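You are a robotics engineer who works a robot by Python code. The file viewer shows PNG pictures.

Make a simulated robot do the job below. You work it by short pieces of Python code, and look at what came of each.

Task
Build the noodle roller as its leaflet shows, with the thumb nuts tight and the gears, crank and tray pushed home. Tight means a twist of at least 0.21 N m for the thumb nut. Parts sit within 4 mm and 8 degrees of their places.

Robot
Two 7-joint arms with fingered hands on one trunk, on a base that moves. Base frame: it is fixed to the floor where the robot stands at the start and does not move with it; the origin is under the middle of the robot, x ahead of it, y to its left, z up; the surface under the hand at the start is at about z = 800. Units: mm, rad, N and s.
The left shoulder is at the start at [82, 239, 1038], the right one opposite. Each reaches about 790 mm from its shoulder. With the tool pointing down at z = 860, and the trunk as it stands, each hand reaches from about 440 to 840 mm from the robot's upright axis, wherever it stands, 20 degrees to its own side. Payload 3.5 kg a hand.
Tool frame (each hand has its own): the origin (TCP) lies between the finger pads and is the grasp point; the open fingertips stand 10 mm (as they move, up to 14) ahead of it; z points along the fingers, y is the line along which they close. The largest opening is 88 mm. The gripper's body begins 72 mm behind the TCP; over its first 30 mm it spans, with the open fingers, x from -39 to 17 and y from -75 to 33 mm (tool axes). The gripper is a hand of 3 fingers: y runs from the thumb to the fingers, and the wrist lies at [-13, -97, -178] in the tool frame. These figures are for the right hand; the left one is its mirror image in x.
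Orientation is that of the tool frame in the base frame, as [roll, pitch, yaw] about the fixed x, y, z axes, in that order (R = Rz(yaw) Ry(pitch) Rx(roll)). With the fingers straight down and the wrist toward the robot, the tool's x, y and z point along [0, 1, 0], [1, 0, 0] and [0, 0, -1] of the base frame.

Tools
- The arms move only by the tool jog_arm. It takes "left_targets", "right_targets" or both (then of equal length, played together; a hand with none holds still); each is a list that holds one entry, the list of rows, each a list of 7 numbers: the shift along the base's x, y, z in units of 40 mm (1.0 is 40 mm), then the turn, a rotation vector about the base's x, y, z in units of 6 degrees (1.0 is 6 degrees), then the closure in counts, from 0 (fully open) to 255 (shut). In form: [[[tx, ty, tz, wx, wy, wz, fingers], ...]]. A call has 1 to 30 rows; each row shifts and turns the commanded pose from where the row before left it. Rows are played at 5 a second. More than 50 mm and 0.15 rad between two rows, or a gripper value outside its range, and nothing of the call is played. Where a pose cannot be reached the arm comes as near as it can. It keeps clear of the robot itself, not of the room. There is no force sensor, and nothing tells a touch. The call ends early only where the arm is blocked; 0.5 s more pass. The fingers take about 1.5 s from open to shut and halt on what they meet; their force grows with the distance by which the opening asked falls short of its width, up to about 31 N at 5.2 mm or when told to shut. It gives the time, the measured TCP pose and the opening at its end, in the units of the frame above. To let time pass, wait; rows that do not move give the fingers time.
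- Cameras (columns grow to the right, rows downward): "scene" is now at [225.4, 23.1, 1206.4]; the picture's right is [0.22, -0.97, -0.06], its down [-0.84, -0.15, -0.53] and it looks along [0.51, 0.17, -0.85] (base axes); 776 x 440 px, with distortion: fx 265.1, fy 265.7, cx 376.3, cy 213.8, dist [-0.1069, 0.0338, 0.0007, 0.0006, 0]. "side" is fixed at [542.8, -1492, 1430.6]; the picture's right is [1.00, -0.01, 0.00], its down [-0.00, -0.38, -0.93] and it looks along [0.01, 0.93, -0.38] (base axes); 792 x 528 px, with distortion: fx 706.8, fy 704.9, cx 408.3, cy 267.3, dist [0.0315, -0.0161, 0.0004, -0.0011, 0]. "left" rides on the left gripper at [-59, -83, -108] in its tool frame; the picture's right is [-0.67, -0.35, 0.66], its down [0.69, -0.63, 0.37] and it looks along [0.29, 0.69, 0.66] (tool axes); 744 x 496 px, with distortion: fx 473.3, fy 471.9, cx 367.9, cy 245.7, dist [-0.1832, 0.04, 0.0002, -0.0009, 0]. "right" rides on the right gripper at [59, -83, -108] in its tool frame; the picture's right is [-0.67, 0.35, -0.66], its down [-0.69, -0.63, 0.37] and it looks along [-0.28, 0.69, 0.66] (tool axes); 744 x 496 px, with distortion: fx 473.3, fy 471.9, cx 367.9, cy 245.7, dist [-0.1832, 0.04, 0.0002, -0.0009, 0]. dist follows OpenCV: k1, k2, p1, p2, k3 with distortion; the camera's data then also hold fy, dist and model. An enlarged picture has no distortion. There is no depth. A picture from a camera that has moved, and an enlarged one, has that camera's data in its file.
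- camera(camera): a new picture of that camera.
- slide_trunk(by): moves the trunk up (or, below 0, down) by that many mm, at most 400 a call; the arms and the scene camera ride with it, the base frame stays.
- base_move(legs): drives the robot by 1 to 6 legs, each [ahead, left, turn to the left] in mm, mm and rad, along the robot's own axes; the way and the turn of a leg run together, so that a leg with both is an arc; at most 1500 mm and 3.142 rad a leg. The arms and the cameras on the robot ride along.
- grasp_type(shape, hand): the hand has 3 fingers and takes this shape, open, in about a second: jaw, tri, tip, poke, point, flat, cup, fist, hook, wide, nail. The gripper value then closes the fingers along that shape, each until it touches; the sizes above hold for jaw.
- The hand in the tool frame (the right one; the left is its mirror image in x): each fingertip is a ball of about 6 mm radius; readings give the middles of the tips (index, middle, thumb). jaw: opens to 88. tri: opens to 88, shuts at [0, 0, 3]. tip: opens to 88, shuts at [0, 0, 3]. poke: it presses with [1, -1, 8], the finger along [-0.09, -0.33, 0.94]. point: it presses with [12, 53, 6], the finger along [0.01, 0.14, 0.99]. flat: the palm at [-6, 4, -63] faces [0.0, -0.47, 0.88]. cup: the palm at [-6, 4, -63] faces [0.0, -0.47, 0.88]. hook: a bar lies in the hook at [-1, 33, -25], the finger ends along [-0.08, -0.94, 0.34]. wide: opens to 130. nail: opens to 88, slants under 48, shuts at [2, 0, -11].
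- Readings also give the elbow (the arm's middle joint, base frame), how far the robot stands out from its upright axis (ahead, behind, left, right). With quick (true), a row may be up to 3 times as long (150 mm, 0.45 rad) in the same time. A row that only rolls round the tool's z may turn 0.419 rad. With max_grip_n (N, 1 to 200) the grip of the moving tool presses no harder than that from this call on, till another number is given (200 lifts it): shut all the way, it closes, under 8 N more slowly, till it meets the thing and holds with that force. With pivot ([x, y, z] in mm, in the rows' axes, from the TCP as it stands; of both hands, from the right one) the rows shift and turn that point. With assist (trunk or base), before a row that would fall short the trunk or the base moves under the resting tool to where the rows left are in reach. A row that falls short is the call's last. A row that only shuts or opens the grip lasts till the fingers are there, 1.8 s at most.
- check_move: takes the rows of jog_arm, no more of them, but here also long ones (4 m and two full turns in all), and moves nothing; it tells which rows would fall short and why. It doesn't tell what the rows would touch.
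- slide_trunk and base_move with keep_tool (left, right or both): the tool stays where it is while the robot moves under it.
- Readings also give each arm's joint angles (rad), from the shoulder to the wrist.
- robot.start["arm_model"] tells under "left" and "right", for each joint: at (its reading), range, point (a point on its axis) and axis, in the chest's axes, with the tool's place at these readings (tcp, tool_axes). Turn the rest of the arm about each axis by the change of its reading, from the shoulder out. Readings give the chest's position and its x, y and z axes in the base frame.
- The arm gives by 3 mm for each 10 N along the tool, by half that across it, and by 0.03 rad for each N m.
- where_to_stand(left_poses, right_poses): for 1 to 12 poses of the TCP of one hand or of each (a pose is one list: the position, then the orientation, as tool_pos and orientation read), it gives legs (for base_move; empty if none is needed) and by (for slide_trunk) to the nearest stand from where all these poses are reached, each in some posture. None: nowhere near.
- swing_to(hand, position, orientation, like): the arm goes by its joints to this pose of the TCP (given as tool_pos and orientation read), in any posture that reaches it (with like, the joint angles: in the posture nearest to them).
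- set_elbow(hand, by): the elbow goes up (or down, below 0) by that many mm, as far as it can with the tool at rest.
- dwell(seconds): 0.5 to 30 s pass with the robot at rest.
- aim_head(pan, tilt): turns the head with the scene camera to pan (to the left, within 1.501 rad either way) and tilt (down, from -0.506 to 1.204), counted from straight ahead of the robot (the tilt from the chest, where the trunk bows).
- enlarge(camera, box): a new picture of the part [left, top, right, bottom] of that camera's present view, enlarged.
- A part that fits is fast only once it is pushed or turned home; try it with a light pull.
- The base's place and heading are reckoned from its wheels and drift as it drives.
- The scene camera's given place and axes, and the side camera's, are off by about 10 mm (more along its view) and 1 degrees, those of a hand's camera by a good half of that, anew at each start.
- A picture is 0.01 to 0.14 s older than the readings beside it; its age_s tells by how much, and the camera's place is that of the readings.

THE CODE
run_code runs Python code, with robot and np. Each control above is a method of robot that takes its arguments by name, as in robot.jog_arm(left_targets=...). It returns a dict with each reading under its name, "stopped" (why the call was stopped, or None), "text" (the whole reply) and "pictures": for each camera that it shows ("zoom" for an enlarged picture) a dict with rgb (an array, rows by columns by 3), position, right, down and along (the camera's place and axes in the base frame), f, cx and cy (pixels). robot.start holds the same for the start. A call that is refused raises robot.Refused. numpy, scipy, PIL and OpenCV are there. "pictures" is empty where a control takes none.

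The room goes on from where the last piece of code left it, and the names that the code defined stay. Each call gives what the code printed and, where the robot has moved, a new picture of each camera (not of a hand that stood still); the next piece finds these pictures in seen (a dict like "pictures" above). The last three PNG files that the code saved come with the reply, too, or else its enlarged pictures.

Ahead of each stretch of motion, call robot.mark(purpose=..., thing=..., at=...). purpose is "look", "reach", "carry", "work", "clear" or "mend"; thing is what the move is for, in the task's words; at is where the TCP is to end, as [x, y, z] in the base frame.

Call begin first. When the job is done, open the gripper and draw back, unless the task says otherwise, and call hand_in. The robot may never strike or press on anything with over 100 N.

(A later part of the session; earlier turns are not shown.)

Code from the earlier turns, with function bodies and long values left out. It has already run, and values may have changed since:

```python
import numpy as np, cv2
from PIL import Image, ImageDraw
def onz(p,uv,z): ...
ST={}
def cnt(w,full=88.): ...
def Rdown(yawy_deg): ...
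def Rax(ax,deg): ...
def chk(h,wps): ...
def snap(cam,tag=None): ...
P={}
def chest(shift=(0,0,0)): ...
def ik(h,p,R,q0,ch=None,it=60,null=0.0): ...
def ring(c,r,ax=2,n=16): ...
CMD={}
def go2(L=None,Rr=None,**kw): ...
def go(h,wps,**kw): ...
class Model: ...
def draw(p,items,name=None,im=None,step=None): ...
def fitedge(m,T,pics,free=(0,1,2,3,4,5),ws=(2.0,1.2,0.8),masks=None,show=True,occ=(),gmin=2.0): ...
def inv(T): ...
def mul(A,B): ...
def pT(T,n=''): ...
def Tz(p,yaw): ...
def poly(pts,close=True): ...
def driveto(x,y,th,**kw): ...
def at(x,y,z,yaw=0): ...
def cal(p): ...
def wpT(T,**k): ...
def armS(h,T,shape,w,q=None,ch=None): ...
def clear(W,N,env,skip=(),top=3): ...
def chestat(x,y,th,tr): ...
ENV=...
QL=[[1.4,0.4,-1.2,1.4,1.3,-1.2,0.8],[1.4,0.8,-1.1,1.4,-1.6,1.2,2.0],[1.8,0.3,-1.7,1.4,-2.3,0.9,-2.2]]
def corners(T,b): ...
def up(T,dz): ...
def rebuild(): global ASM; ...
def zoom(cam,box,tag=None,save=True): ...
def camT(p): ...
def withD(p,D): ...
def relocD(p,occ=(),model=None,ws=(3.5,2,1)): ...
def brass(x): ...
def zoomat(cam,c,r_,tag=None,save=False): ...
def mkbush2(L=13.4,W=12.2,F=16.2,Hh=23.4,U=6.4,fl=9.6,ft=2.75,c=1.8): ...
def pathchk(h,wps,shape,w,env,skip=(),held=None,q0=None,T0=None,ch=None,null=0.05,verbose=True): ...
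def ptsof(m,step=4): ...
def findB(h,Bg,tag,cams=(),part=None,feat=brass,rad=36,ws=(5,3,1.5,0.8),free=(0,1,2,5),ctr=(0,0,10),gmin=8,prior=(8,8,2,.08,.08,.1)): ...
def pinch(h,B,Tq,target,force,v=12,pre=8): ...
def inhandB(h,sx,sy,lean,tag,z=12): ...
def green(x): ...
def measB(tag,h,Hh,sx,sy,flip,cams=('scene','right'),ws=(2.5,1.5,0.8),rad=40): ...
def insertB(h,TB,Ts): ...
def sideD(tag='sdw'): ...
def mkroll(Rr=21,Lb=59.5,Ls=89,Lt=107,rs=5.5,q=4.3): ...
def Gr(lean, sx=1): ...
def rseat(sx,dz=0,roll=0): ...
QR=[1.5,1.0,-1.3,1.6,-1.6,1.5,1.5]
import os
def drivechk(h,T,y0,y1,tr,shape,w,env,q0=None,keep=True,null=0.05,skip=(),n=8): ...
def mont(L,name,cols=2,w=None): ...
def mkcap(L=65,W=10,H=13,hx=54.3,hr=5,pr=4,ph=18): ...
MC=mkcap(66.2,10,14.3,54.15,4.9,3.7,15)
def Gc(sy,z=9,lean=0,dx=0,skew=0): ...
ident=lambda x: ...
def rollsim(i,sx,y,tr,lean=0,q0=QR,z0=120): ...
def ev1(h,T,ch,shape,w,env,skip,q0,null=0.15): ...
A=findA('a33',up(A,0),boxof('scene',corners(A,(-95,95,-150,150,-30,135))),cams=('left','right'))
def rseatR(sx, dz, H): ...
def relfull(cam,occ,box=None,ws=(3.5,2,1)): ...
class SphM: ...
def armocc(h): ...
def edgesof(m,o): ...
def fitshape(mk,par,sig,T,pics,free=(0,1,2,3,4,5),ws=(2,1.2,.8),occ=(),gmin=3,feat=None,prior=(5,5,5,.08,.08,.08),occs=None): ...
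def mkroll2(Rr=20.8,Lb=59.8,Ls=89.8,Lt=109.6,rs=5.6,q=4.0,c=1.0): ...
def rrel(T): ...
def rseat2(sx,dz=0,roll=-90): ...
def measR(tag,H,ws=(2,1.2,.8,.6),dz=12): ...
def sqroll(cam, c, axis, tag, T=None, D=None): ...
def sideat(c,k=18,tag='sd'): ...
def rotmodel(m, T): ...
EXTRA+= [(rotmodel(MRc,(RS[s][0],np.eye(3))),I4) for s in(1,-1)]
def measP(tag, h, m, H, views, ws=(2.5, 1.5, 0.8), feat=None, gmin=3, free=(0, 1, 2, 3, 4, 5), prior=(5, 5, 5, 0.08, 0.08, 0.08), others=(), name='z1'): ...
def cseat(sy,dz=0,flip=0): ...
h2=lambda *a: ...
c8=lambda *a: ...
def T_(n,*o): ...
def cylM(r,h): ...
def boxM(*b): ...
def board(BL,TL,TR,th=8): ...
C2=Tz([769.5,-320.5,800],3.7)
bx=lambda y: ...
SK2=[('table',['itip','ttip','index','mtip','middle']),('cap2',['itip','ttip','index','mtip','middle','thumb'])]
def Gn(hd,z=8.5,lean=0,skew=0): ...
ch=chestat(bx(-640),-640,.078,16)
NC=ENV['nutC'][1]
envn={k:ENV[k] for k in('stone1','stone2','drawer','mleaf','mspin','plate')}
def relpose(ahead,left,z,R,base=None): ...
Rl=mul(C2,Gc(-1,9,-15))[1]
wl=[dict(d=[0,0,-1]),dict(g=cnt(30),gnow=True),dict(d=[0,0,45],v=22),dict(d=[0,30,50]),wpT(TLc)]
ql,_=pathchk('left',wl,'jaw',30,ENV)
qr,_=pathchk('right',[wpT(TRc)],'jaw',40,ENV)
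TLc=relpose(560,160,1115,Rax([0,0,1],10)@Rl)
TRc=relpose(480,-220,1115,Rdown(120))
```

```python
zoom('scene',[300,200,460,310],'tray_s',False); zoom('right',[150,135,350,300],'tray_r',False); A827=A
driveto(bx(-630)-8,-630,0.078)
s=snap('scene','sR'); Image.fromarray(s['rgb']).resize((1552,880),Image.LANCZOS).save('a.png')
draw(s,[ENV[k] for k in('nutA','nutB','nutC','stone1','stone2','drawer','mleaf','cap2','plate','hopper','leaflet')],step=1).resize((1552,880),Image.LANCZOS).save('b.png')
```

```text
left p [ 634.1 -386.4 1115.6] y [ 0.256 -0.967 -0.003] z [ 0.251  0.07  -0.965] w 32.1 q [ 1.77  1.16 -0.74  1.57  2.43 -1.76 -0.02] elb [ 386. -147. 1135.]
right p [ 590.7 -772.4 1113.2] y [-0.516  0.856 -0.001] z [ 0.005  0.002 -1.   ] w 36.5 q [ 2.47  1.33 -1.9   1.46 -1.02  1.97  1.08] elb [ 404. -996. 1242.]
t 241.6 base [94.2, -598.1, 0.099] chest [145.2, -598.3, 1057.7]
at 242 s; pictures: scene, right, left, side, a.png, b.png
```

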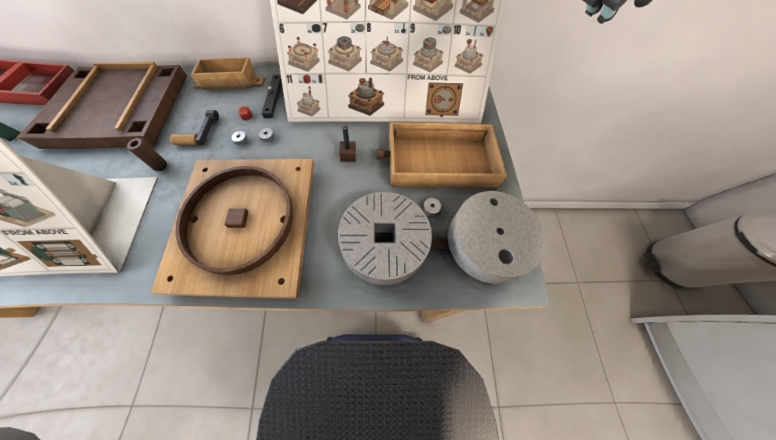

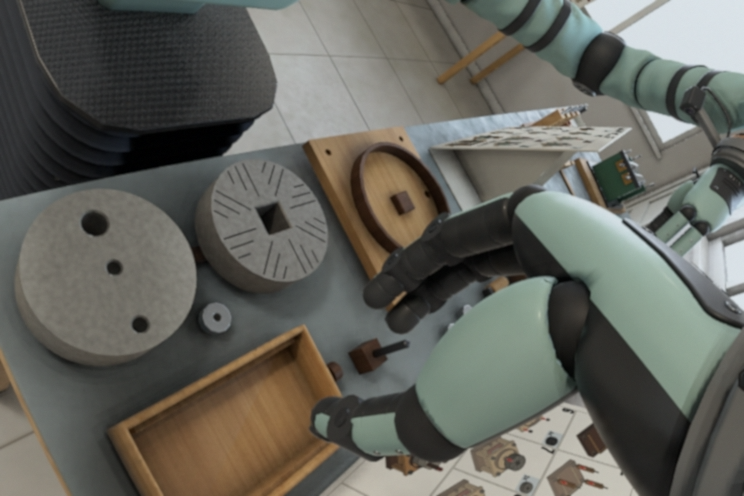

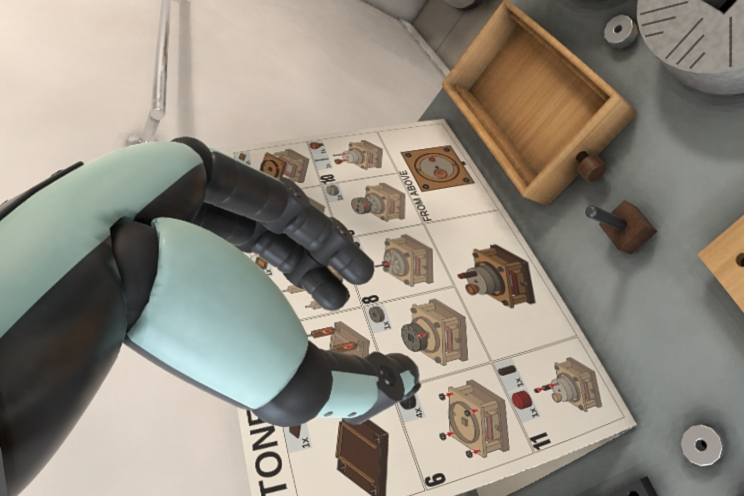

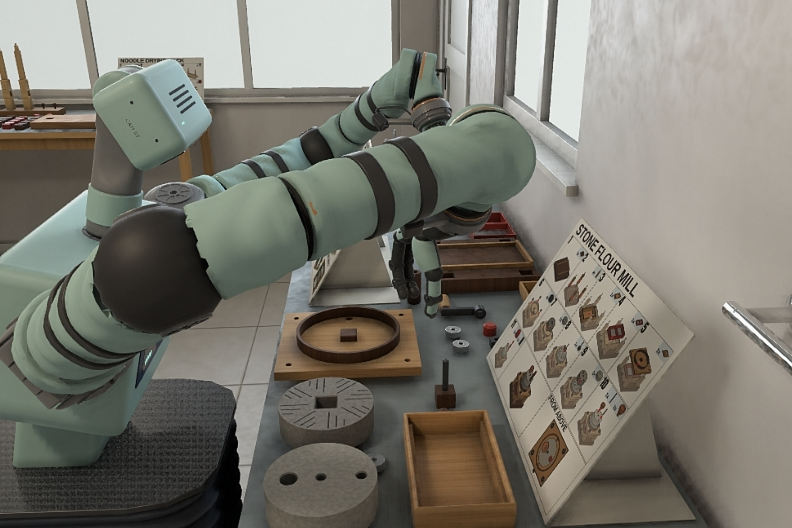

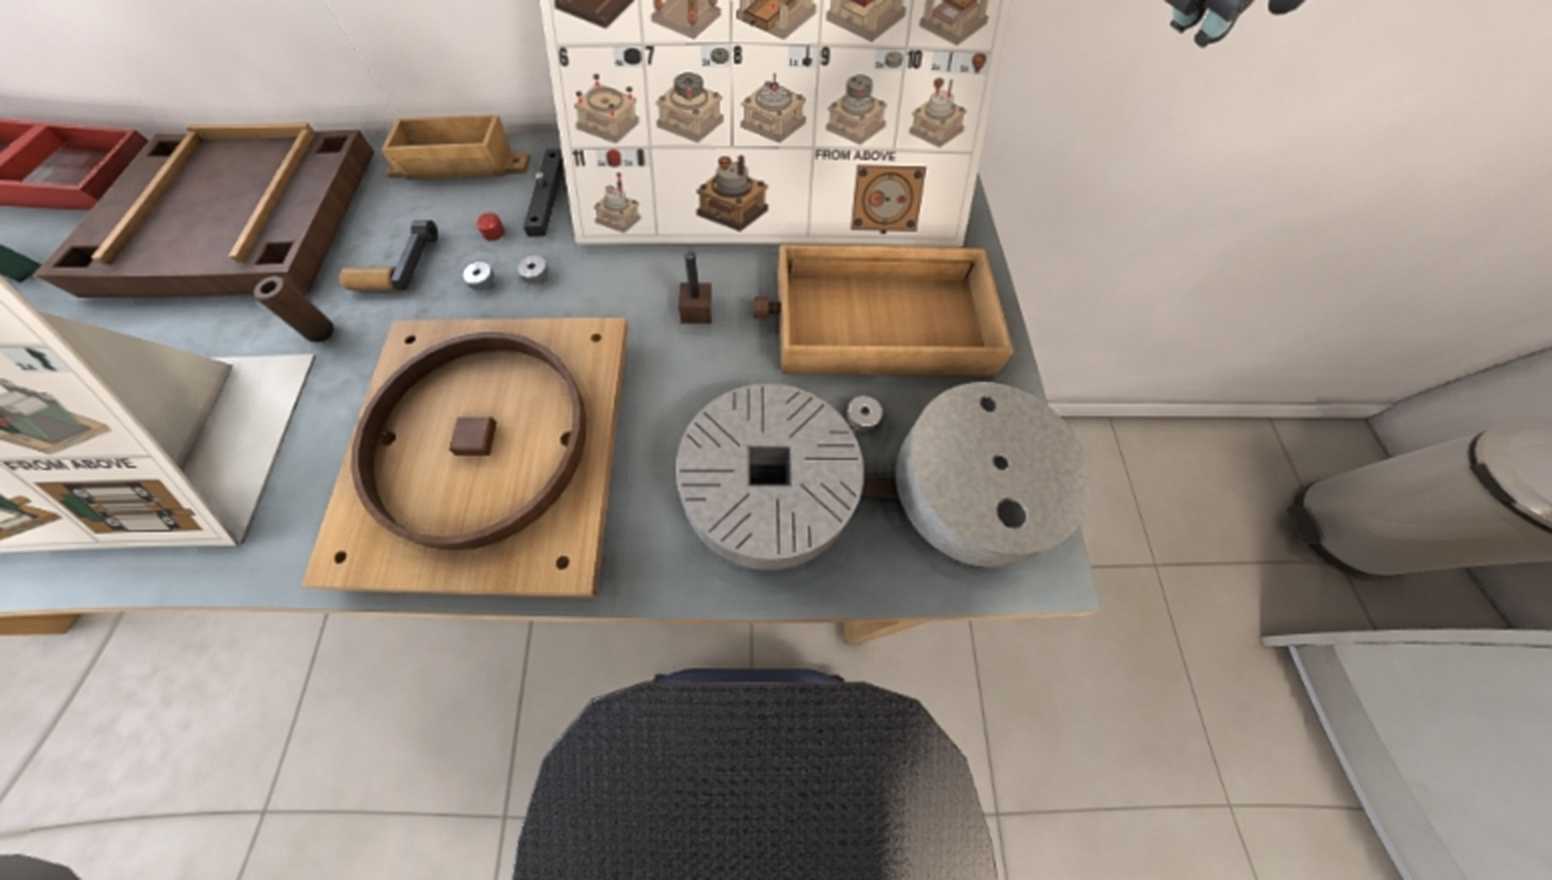

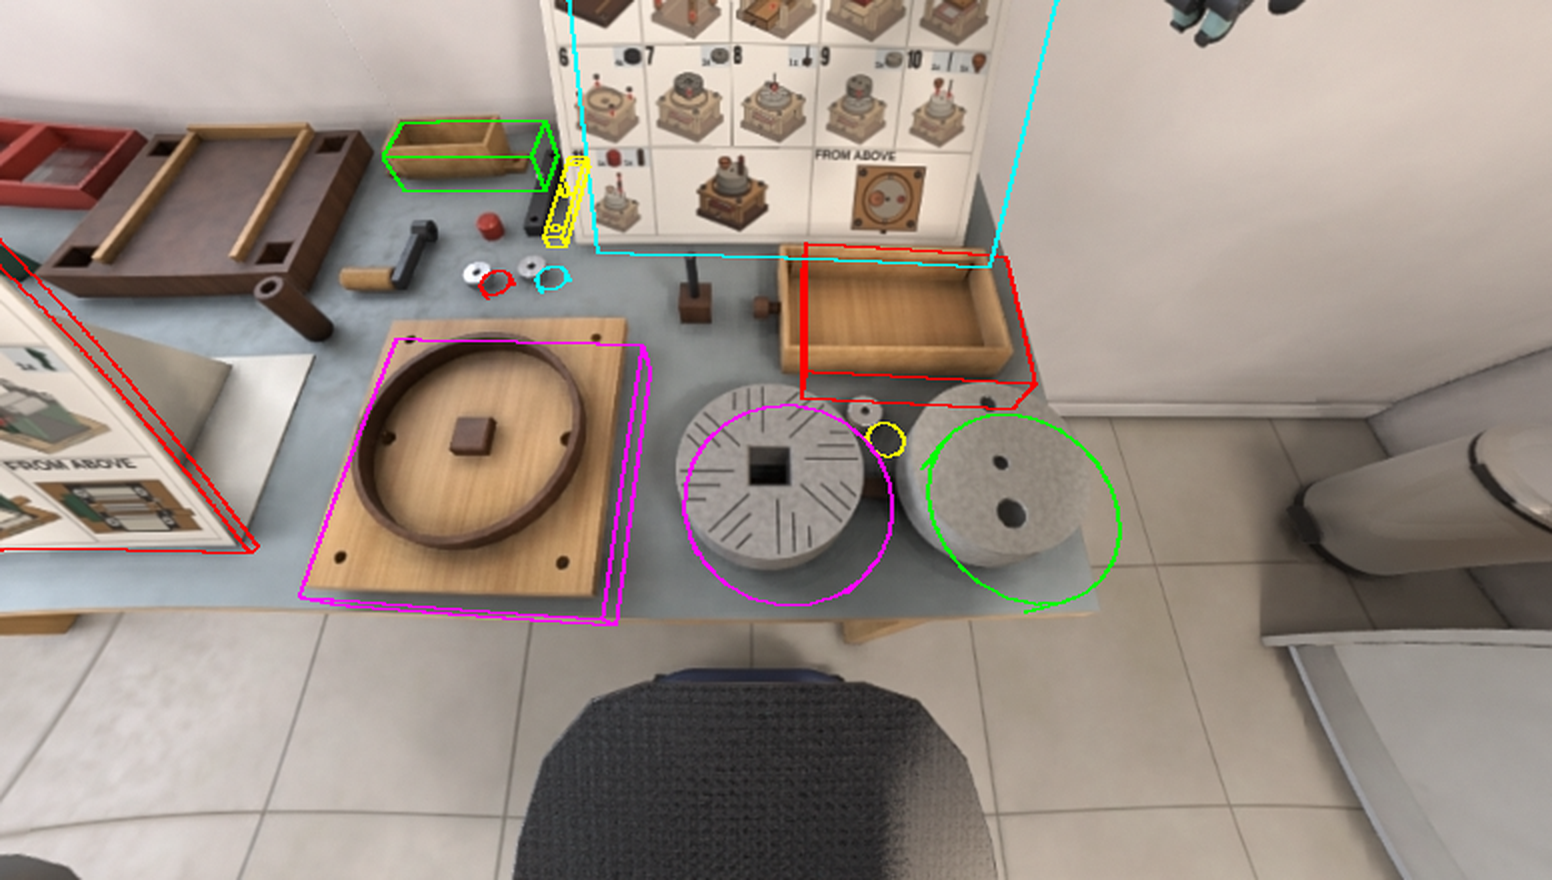

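```python
zs1=zoom('scene',[330,150,550,275],'zs1',True); zr1=zoom('right',[100,230,370,410],'zr1',True); zs2=zoom('scene',[160,50,330,160],'zs2',True); sl=cal(snap('left','lR'))
```

```text
at 242 s; pictures: zs1.png, zr1.png, zs2.png
```

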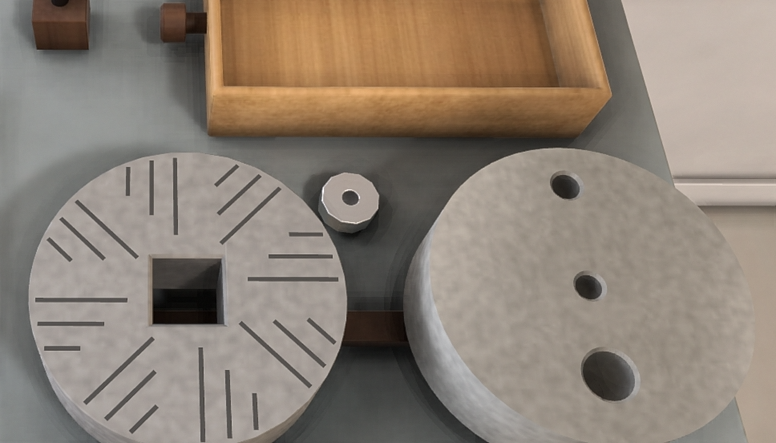

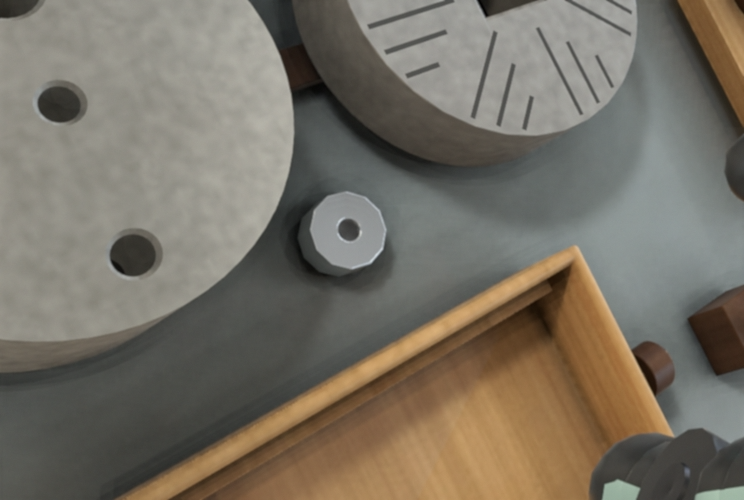

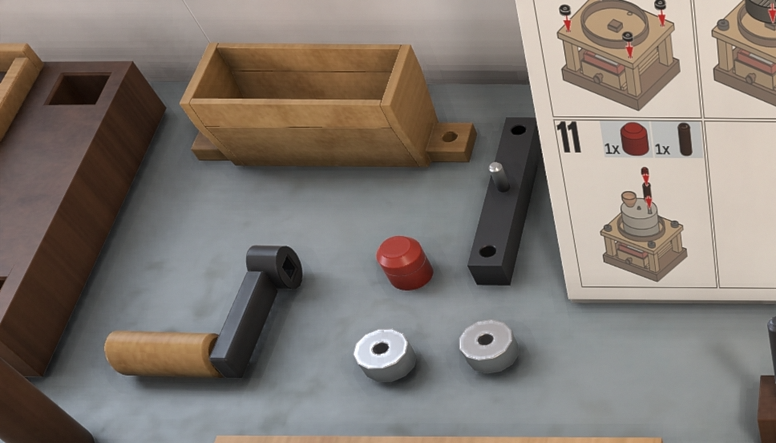

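```python
zs1,zr1,zs2=cal(P['zs1']),cal(P['zr1']),cal(P['zs2'])
nC=T_('nutC',(zs1,(350,197)),(zr1,(349,229)),(sl,(619,31))); s2=T_('stone2',(zs1,(589,286)),(zr1,(60,102))); dFL=T_('drawerFL',(zs1,(207,96)),(zr1,(577,246)))
nB=T_('nutB',(zs2,(485,339)),(sl,(702,445))); nA=onz(zs2,(381,348),nB[2]); print(nA)
mBL=T_('mleafBL',(zs2,(568,299)),(sl,(636,425)))
s1=onz(zs1,(187,290),854); print('stone1',s1)
old=np.array([(502,-674),(440,-767),(647,-340),(636,-283),(692,-375),(428,-593)],float); new=np.array([nC[:2],s2[:2],nB[:2],nA[:2],mBL[:2],s1[:2]])
def rigid2(old,new):
    a,b=old-old.mean(0),new-new.mean(0); th=np.arctan2((a[:,0]*b[:,1]-a[:,1]*b[:,0]).sum(),(a*b).sum()); R=Rax([0,0,1],np.degrees(th)); t=np.r_[new.mean(0),0]-R@np.r_[old.mean(0),0]
    print('yaw %.2f'%np.degrees(th),'res',(old@R[:2,:2].T+t[:2]-new).round(1).tolist()); return t,R
Dr=rigid2(old,new); ENV_L=dict(ENV); A_L=A
RIGHTKEYS=['nutA','nutB','nutC','redcap','tube','mspin','stone1','stone2','drawer','plate','mbase','hopper','crank','cap2','mleaf','leaflet']
for k in ENV: ENV[k]=(ENV[k][0],mul(Dr,ENV[k][1]))
# stones and drawer from their outlines
def circfit(X):
    X=np.array(X)[:,:2]; M=np.c_[2*X,np.ones(len(X))]; s=np.linalg.lstsq(M,(X**2).sum(1),rcond=None)[0]; return s[:2],np.sqrt(s[2]+s[:2]@s[:2])
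c1,R1_=circfit([onz(zs1,u,854) for u in((29,290),(190,153),(347,300),(300,195),(75,193),(320,390))]); c2,R2_=circfit([onz(zr1,u,s2[2]) for u in((294,120),(255,243),(160,318),(40,341),(270,25))]); print(c1,R1_,c2,R2_)
dFR=onz(zs1,(611,96),dFL[2]); print(dFR,onz(zs1,(208,135),800),onz(zs1,(578,135),800))
ENV['stone1']=(cylM(R1_,55),Tz([*c1,800],0)); ENV['stone2']=(cylM(R2_,s2[2]-800),Tz([*c2,800],0))
a,b=onz(zs1,(208,135),800),onz(zs1,(578,135),800); ENV['drawer']=(boxM(0,135,-np.linalg.norm(a-b),0,0,dFL[2]-800),Tz(a,np.degrees(np.arctan2(b[0]-a[0],a[1]-b[1]))))
def mknut(R=15.6,H=13.5,r=3.7):
    pr=[(R*np.cos(t),R*np.sin(t)) for t in np.arange(12)*np.pi/6]
    return Model([],poly([(x,y,0) for x,y in pr])+poly([(x,y,H) for x,y in pr])+ring([0,0,H],r),[(2,(0,0,0),R*.975,0,H)])
best=[]
for y0 in(0,10,20):
    T,par=fitshape(mknut,[15.6,13.5,3.7],[1,1,.5],Tz([nC[0],nC[1],800.5],y0),[zoomat('scene',nC,24,'nC_s'),zoomat('right',nC,24,'nC_r'),zoomat('left',nC,24,'nC_l')],free=(0,1,2,5),ws=(2,1.2,.8,.5),prior=(5,5,5,.1,.1,.3)); pT(T)
mont([draw(P[k],[(mknut(*par),T)]) for k in('nC_s','nC_r','nC_l')]+[draw(zs1,[ENV[k] for k in('stone1','stone2','drawer')])],'z1')
```

```text
nutC [ 528. -657.  813.] [0.8, 1.1, 0.6]
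stone2 [ 470. -753.  859.] [0.8, 0.8]
drawerFL [ 567. -579.  836.] [0.8, 0.8]
nutB [ 660. -315.  816.] [0.3, 0.3]
[ 647.024 -259.949  815.671]
mleafBL [ 705. -348.  805.] [0.3, 0.3]
stone1 [ 452.162 -577.333  854.   ]
yaw 2.41 res [[0.5, 1.0], [0.7, 1.7], [-0.1, -1.0], [-0.9, 0.3], [0.6, -1.2], [-0.9, -0.8]]
[ 452.251 -577.967] 70.48748647719337 [ 467.761 -754.128] 71.86593907889049
[ 590.05  -786.781  836.293] [ 566.486 -581.175  800.   ] [ 588.601 -785.238  800.   ]
  shape: [14.99 14.21  4.37] ['nC_s n235 in0.44', 'nC_r n167 in0.53', 'nC_l n254 in0.63']
 [ 527.8 -657.   801. ] rpy deg [0.  0.  8.4]
  shape: [15.01 14.11  4.41] ['nC_s n229 in0.42', 'nC_r n163 in0.55', 'nC_l n262 in0.73']
 [ 527.8 -657.   801.2] rpy deg [ 0.   0.  12.4]
  shape: [15.01 14.05  4.4 ] ['nC_s n232 in0.43', 'nC_r n158 in0.53', 'nC_l n265 in0.73']
 [ 527.8 -657.   801.3] rpy deg [ 0.   0.  12.5]
at 242 s; pictures: z1.png
```

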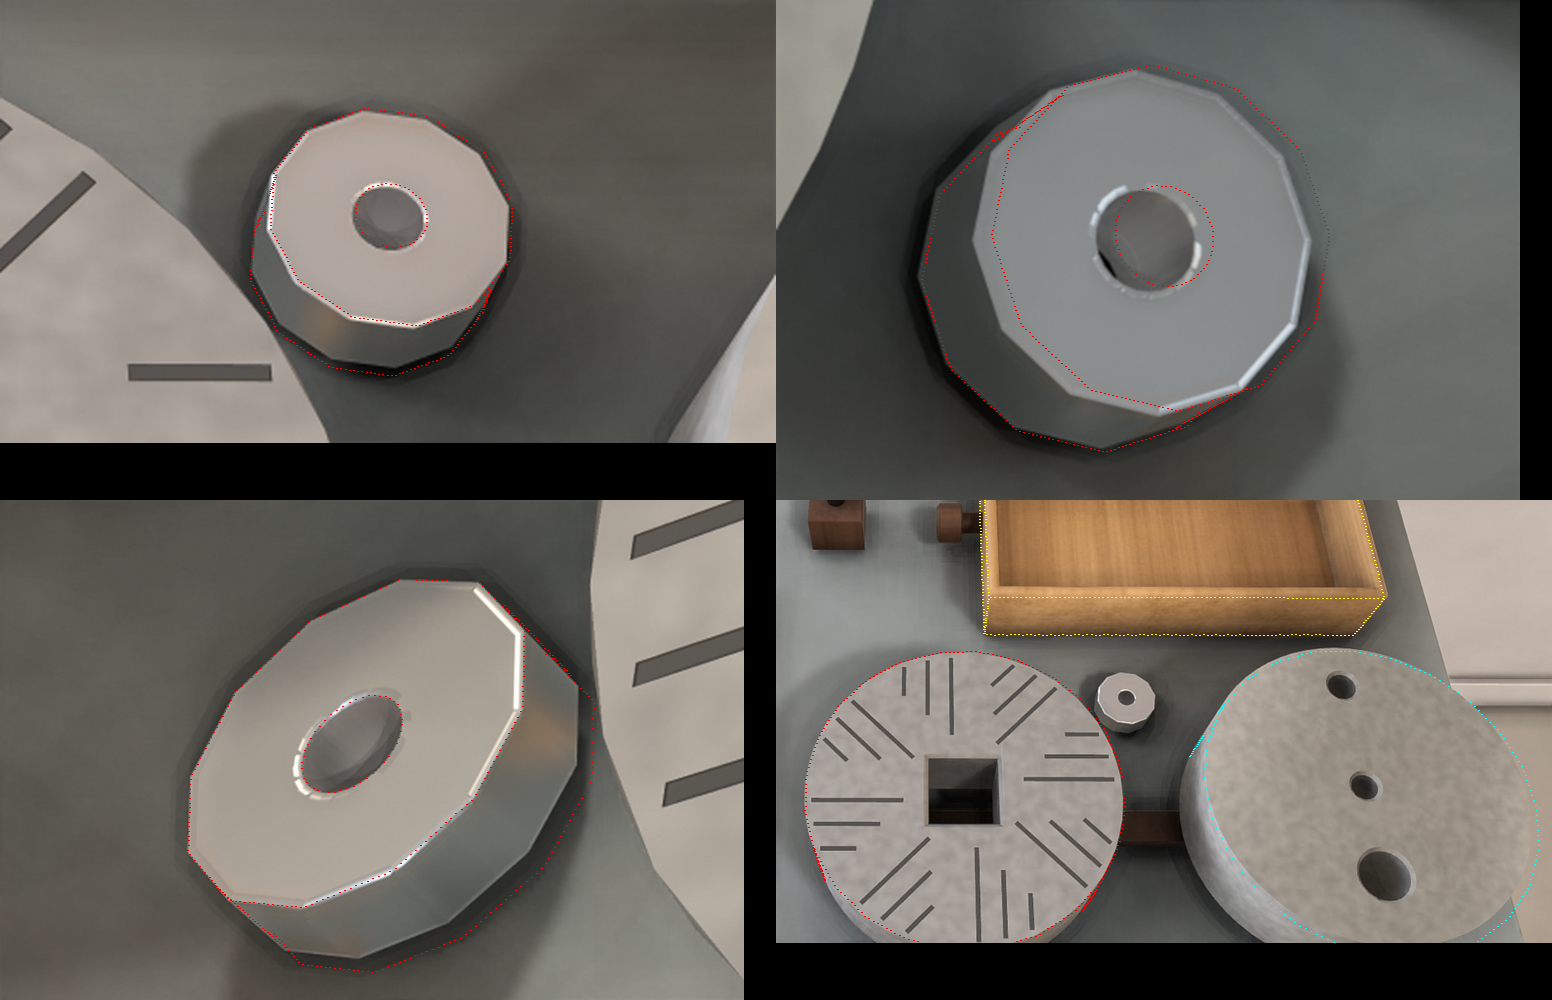

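```python
T,par=fitshape(mknut,[15,12.3,4.4],[.01,1,.5],Tz([527.8,-657,803],12.5),[P['nC_l']],free=(0,1,2,5),ws=(1.2,.8,.5),prior=(5,5,5,.1,.1,.3)); pT(T)
T,par=fitshape(mknut,[15,12.3,4.4],[.01,1,.5],Tz([527.8,-658,802],12.5),[P['nC_r']],free=(0,1,2,5),ws=(1.2,.8,.5),prior=(5,5,5,.1,.1,.3)); pT(T)
MN=mknut(15,12.2,4.4); NC=Tz([527.8,-657.3,801],12.5); ENV['nutC']=(MN,NC)
envn={k:ENV[k] for k in('stone1','stone2','drawer','mleaf','mspin','plate')}; ch=chest(); res=[]
for hd in range(60,230,5):
  for lean in(-10,0,10):
    T=mul((NC[0],np.eye(3)),Gn(hd,8,lean)); W,N=armS('right',T,'jaw',37); c=clear(W,N,envn,(),2); res.append((c[0][0],hd,lean,c))
for c0,hd,lean,c in sorted(res)[::-1][:12]:
    T=mul((NC[0],np.eye(3)),Gn(hd,8,lean)); q,e,m,el=ik('right',T[0],T[1],ST['right_joint angles'],ch,it=40,null=.1); print(hd,lean,c,'m %.2f e %.0f'%(m,e))
C2=fitedge(MC,ENV['cap2'][1],[zs2],free=(0,1,5),ws=(4,2,1)); pT(C2); ENV['cap2']=(MC,C2); draw(zs2,[(MC,C2),ENV['mleaf'],ENV['hopper'],ENV['crank']],'z1')
for lean in(-10,-15,-20,-25): print(lean,ev1('left',mul(C2,Gc(-1,9.5,lean)),ch,'jaw',30,ENV,SK2,ST['left_joint angles'],null=.05))
```

```text
shape: [15.   10.95  4.41] ['nC_l n267 in0.91']
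 [ 527.8 -656.5  805. ] rpy deg [ 0.   0.  12.3]
  shape: [15.   11.02  4.43] ['nC_r n262 in0.92']
 [ 527.6 -658.6  804. ] rpy deg [ 0.   0.  12.3]
90 -10 [(10.9, 'stone1', 'index'), (10.9, 'stone2', 'thumb')] m 0.49 e 0
95 -10 [(8.5, 'stone1', 'index'), (13.6, 'stone2', 'thumb')] m 0.53 e 0
85 -10 [(8.3, 'stone2', 'thumb'), (13.1, 'stone1', 'itip')] m 0.46 e 0
210 -10 [(7.1, 'stone2', 'index'), (8.4, 'stone1', 'middle')] m 0.67 e 0
200 0 [(7.0, 'drawer', 'thumb'), (7.0, 'stone2', 'index')] m 0.75 e 0
195 0 [(6.4, 'drawer', 'thumb'), (7.9, 'stone1', 'middle')] m 0.76 e 0
100 -10 [(6.3, 'stone1', 'index'), (16.0, 'stone2', 'ttip')] m 0.57 e 0
185 10 [(6.1, 'drawer', 'thumb'), (6.1, 'stone1', 'middle')] m 0.82 e 0
80 -10 [(5.9, 'stone2', 'thumb'), (11.8, 'drawer', 'middle')] m 0.36 e 0
190 10 [(5.5, 'stone2', 'index'), (5.7, 'drawer', 'thumb')] m 0.81 e 0
205 -10 [(5.4, 'stone1', 'middle'), (9.0, 'stone2', 'index')] m 0.68 e 0
215 -10 [(5.3, 'stone2', 'index'), (11.4, 'stone1', 'middle')] m 0.66 e 0
  edges: ['zs2 n172 in0.92']
 [ 782.  -290.7  800. ] rpy deg [0. 0. 6.]
-10 X
-15 m0.42 ez1000 mleaf:palm:19 hopper:ttip:19
-20 m0.67 ez977 mleaf:palm:17 table:thumb:18
-25 m0.83 ez962 mleaf:palm:16 table:thumb:18
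at 242 s; pictures: z1.png
```

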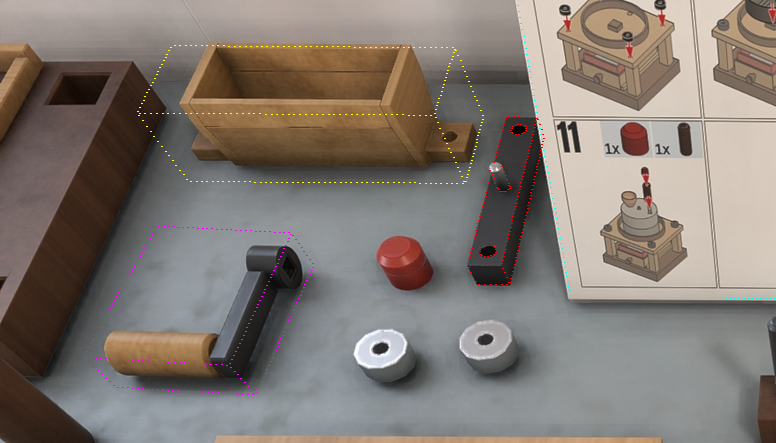

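```python
zoom('side',[435,320,487,358],'z1',True); zoom('side',[435,295,495,330],'z2',True);
p=cal(P['z1']); 
for nm,g in(('A',(636,-283)),('B',(647,-340))):
    T,par=fitshape(mknut,[15,11,4.4],[.01,1,.5],Tz([*g,803],0),[p],free=(0,2,5),ws=(4,2,1.2,.8,.5),prior=(5,5,5,.1,.1,.3)); pT(T)
```

```text
shape: [15.   10.99  4.38] ['z1 n257 in0.89']
 [ 636.5 -283.   803.3] rpy deg [ 0.   0.  -8.7]
  shape: [14.95 11.01  4.37] ['z1 n254 in0.89']
 [ 647.1 -340.   803.6] rpy deg [0.  0.  0.8]
at 242 s; pictures: z1.png, z2.png
```

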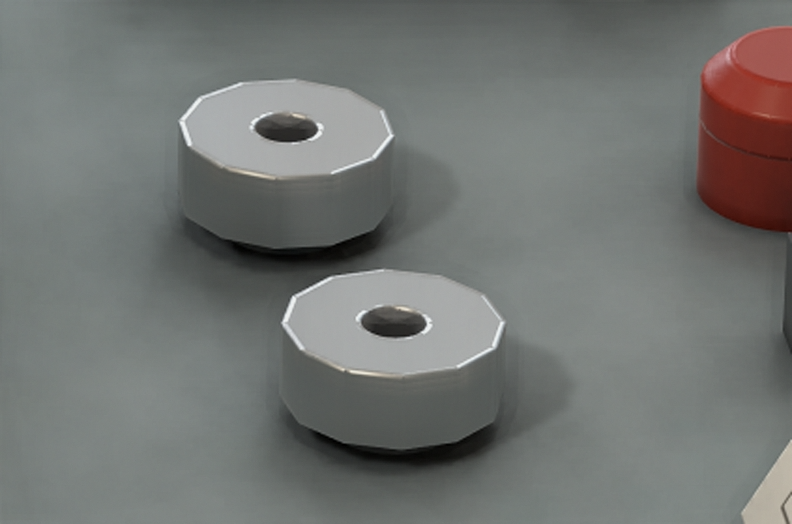

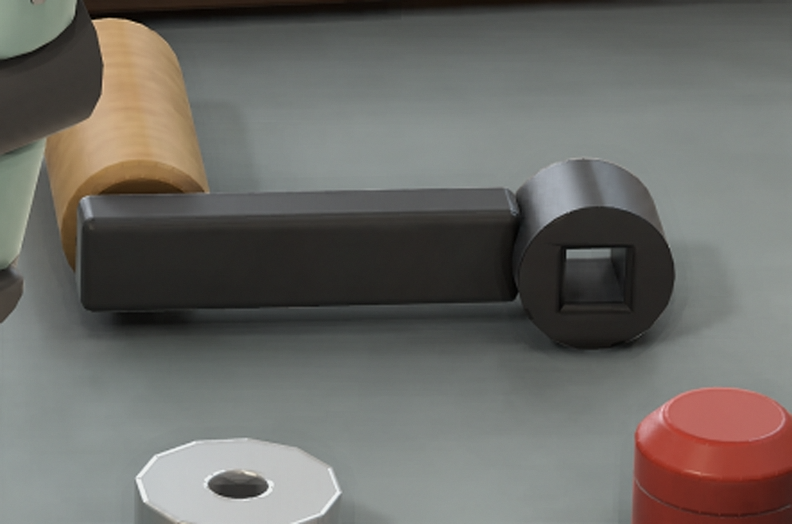

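```python
def mknut(R=15,H=15,r=4.4,h0=4):
    pr=[(R*np.cos(t),R*np.sin(t)) for t in np.arange(12)*np.pi/6]
    return Model([],poly([(x,y,h0) for x,y in pr])+poly([(x,y,H) for x,y in pr])+ring([0,0,H],r),[(2,(0,0,0),R*.975,h0,H)])
MN=mknut(); NC=Tz([527.8,-657.5,800.3],12.3); ENV['nutC']=(MN,NC)
def Gn(hd,z=9.5,lean=0,skew=0,h='right'):
    R=Rdown(hd); R=Rax(R[:,1],-lean)@R; R=Rax(R[:,0],skew)@R
    return np.array([0,0,z])-2.7*R[:,2]+R[:,0]*(1 if h=='right' else -1),R
Tn=mul((NC[0],np.eye(3)),Gn(91,9.5,-7)); Tc=mul(C2,Gc(-1,9.3,-19))
yv=C2[1][:,1]
wl=[dict(p=Tc[0]+[-45,25,190],R=Tc[1],g=cnt(31)),dict(p=Tc[0]+yv*14+[-8,0,70]),dict(p=Tc[0]+[0,0,36],v=20)]
wr=[wpT(up(Tn,120),g=cnt(39)),wpT(up(Tn,55),v=30)]
pathchk('left',wl+[wpT(Tc)],'jaw',31,ENV,skip=SK2); pathchk('right',wr+[wpT(Tn)],'jaw',39,ENV,skip=[('table',['itip','ttip','index','mtip','middle']),('nutC',['itip','ttip','index','mtip','middle','thumb'])])
chk('left',wl+[wpT(Tc)]); chk('right',wr+[wpT(Tn)]);
```

```text
wp 0 [ 736. -266. 1002.] (9.4, 'leaflet', 'forearm')  m 0.44 e 0 [ 1.52  0.98 -0.56  0.99  2.33 -1.88 -0.74] [ 416. -170. 1061.]
  wp 1 [ 772. -277.  882.] (5.6, 'leaflet', 'forearm')  m 0.56 e 0 [ 1.39  0.78 -0.47  0.8   2.08 -1.71 -1.01] [ 434. -205. 1004.]
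  wp 2 [ 781. -291.  848.] (10.4, 'mleaf', 'middle')  m 0.68 e 0 [ 1.37  0.7  -0.46  0.72  2.01 -1.65 -1.09] [ 440. -222.  991.]
  wp 3 [ 781. -291.  812.] (13.3, 'mleaf', 'middle')  m 0.63 e 0 [ 1.34  0.66 -0.43  0.66  1.96 -1.6  -1.18] [ 440. -229.  976.]
  wp 0 [ 527. -658.  933.] (68.5, 'stone2', 'ttip')  m 0.42 e 0 [ 2.09  1.3  -1.74  2.09 -1.07  0.88  2.34] [  444. -1006.  1179.]
  wp 1 [ 527. -658.  868.] (14.7, 'stone1', 'itip')  m 0.42 e 0 [ 1.96  1.25 -1.79  2.09 -1.15  0.73  2.38] [  461. -1000.  1150.]
  wp 2 [ 527. -658.  813.] (8.1, 'stone1', 'index')  m 0.42 e 0 [ 1.85  1.18 -1.83  2.06 -1.21  0.61  2.39] [ 475. -992. 1122.]
left 6 rows: every row is in reach
left fingertips at the last pose, as now bent (base frame): [[780.0, -310.0, 806.0], [794.0, -309.0, 811.0], [780.0, -267.0, 809.0]]
right 4 rows: every row is in reach
right fingertips at the last pose, as now bent (base frame): [[522.0, -631.0, 811.0], [535.0, -631.0, 808.0], [528.0, -682.0, 811.0]]
at 242 s; pictures: scene, side
```

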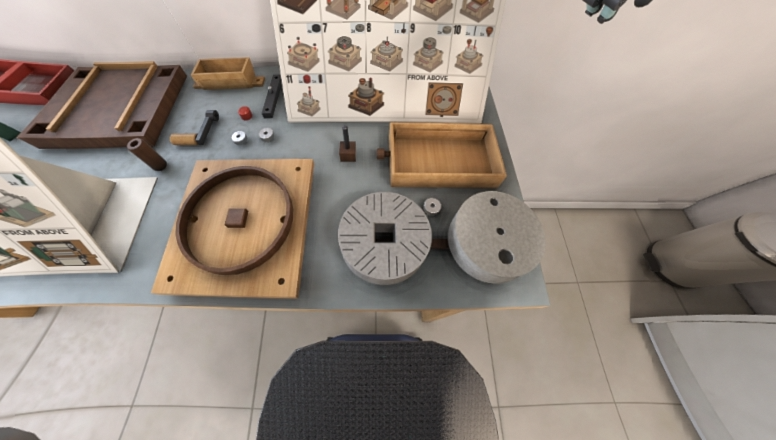

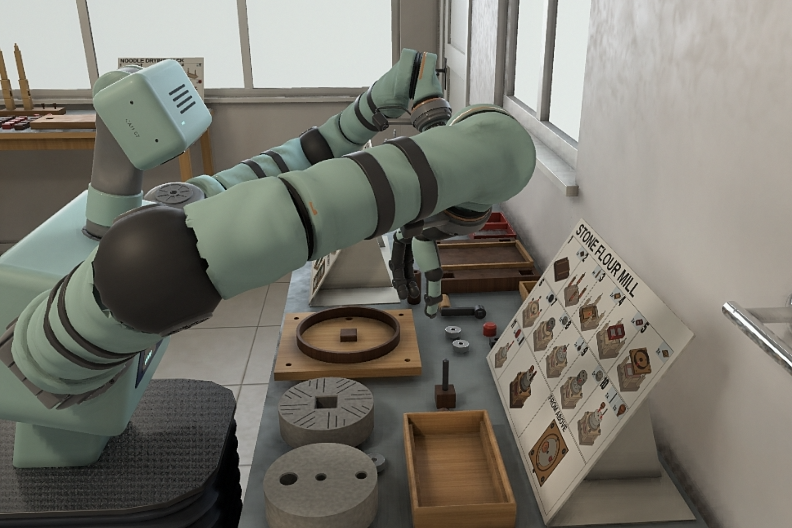

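```python
Tc=mul(C2,Gc(-1,9.3,-17))
for via in ([dict(p=[740,-370,1090],R=Tc[1]),dict(p=[775,-300,1020]),dict(p=Tc[0]+yv*12+[-3,0,110])],):
    wl=via+[dict(p=Tc[0]+yv*6+[0,0,60]),dict(p=Tc[0]+[0,0,36],v=20)]
    for e in({'leaflet':ENV['leaflet']},{'mleaf':ENV['mleaf'],'sill':ENV['sill'],'wall':ENV['wall'],'tube':ENV['tube']}): pathchk('left',wl+[wpT(Tc)],'jaw',31,e,null=0.0)
print(ENV['leaflet'][1][0],corners(ENV['leaflet'][1],ENV['leaflet'][0].boxes[0]).round())
```

```text
wp 0 [ 740. -370. 1090.] (58.8, 'leaflet', 'upper')  m 0.44 e 0 [ 1.82  0.86 -0.73  0.92  2.39 -1.9  -0.5 ] [ 445. -224. 1124.]
  wp 1 [ 775. -300. 1020.] (65.4, 'leaflet', 'upper')  m 0.48 e 0 [ 1.76  0.8  -0.7   0.58  2.34 -1.91 -0.84] [ 454. -234. 1103.]
  wp 2 [ 777. -279.  922.] (36.6, 'leaflet', 'forearm')  m 0.53 e 0 [ 1.55  0.81 -0.68  0.66  2.26 -1.74 -1.  ] [ 445. -214. 1047.]
  wp 3 [ 781. -285.  872.] (37.1, 'leaflet', 'forearm')  m 0.61 e 0 [ 1.48  0.76 -0.68  0.64  2.21 -1.65 -1.1 ] [ 446. -219. 1022.]
  wp 4 [ 781. -291.  848.] (42.0, 'leaflet', 'upper')  m 0.60 e 0 [ 1.45  0.74 -0.68  0.64  2.19 -1.6  -1.13] [ 445. -223. 1010.]
  wp 5 [ 781. -291.  812.] (44.4, 'leaflet', 'upper')  m 0.54 e 0 [ 1.41  0.7  -0.68  0.58  2.16 -1.54 -1.22] [ 446. -231.  995.]
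  wp 0 [ 740. -370. 1090.] (99.8, 'mleaf', 'mtip')  m 0.44 e 0 [ 1.82  0.86 -0.73  0.92  2.39 -1.9  -0.5 ] [ 445. -224. 1124.]
  wp 1 [ 775. -300. 1020.] (33.6, 'mleaf', 'mtip')  m 0.48 e 0 [ 1.76  0.8  -0.7   0.58  2.34 -1.91 -0.84] [ 454. -234. 1103.]
  wp 2 [ 777. -279.  922.] (11.5, 'mleaf', 'middle')  m 0.53 e 0 [ 1.55  0.81 -0.68  0.66  2.26 -1.74 -1.  ] [ 445. -214. 1047.]
  wp 3 [ 781. -285.  872.] (8.1, 'mleaf', 'middle')  m 0.61 e 0 [ 1.48  0.76 -0.68  0.64  2.21 -1.65 -1.1 ] [ 446. -219. 1022.]
  wp 4 [ 781. -291.  848.] (11.0, 'mleaf', 'middle')  m 0.60 e 0 [ 1.45  0.74 -0.68  0.64  2.19 -1.6  -1.13] [ 445. -223. 1010.]
  wp 5 [ 781. -291.  812.] (14.1, 'mleaf', 'middle')  m 0.54 e 0 [ 1.41  0.7  -0.68  0.58  2.16 -1.54 -1.22] [ 446. -231.  995.]
[298.922 284.233 803.   ] [[ 350. -137.  799.]
 [ 494. -122. 1059.]
 [ 299.  284.  803.]
 [ 442.  299. 1063.]
 [ 357. -136.  795.]
 [ 501. -121. 1055.]
 [ 306.  285.  799.]
 [ 449.  300. 1059.]]
at 242 s; pictures: none, as the robot has not moved
```

```python
robot.mark(purpose='reach',thing='cap and thumb nut',at=[float(x) for x in Tc[0]])
wl=[dict(p=[740,-365,1090],R=Tc[1],g=cnt(31)),dict(p=[772,-292,1020]),dict(p=Tc[0]+yv*20+[-3,0,110])]
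go2(L=wl,Rr=[wpT(up(Tn,120),g=cnt(39)),wpT(up(Tn,58),v=25)])
C2b,Tq=findB('left',C2,'cp2',cams=('scene',),part=MC,feat=None,rad=75,ws=(4,2,1),ctr=(0,0,7),gmin=3)
a=Image.open('z1.png').copy(); b=Image.open('z2.png').copy()
NCb,Tqn=findB('right',NC,'nc1',cams=('scene',),part=MN,feat=None,rad=40,ws=(3,1.5,.8),ctr=(0,0,15),gmin=3,prior=(5,5,3,.1,.1,.2))
mont([a,b,Image.open('z1.png').copy(),Image.open('z2.png').copy()],'a'); os.remove('z1.png'); os.remove('z2.png')
```

```text
left p [ 778.6 -267.   921.1] y [ 0.11  -0.994 -0.001] z [ 0.29   0.033 -0.957] w 32.1 q [ 1.54  0.82 -0.63  0.68  2.24 -1.78 -0.98] elb [ 441. -204. 1044.]
right p [ 527.6 -654.9  871.5] y [-0.019  1.    -0.006] z [-0.12  -0.008 -0.993] w 36.5 q [ 2.2   1.21 -2.06  2.11 -0.88  0.6   2.23] elb [ 454. -977. 1193.]
t 244.5 base [94.2, -597.7, 0.099] chest [146.1, -594.7, 1056.3]
   left meas-cmd [ 2.5  3.9 -0.6] [0.03 0.04 0.27]
   right meas-cmd [0.5 2.6 0.9] [-0.32 -0.13  0.1 ]
  edges: ['cp2_own n364 in0.77', 'cp2_scene n324 in0.64']
part [ 782.4 -290.3  799.5] rpy deg [0. 0. 6.]
   tips in part [[-6.9, 1.2, 119.1], [6.1, 1.0, 123.6], [-1.9, 43.7, 122.4]]
  edges: ['nc1_own n205 in0.87', 'nc1_scene n220 in0.92']
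part [ 528.  -656.8  799. ] rpy deg [ 0.   0.  12.3]
   tips in part [[-0.4, 25.6, 68.6], [13.1, 23.5, 67.3], [-5.9, -25.7, 68.9]]
at 245 s; pictures: scene, right, left, side, a.png
```

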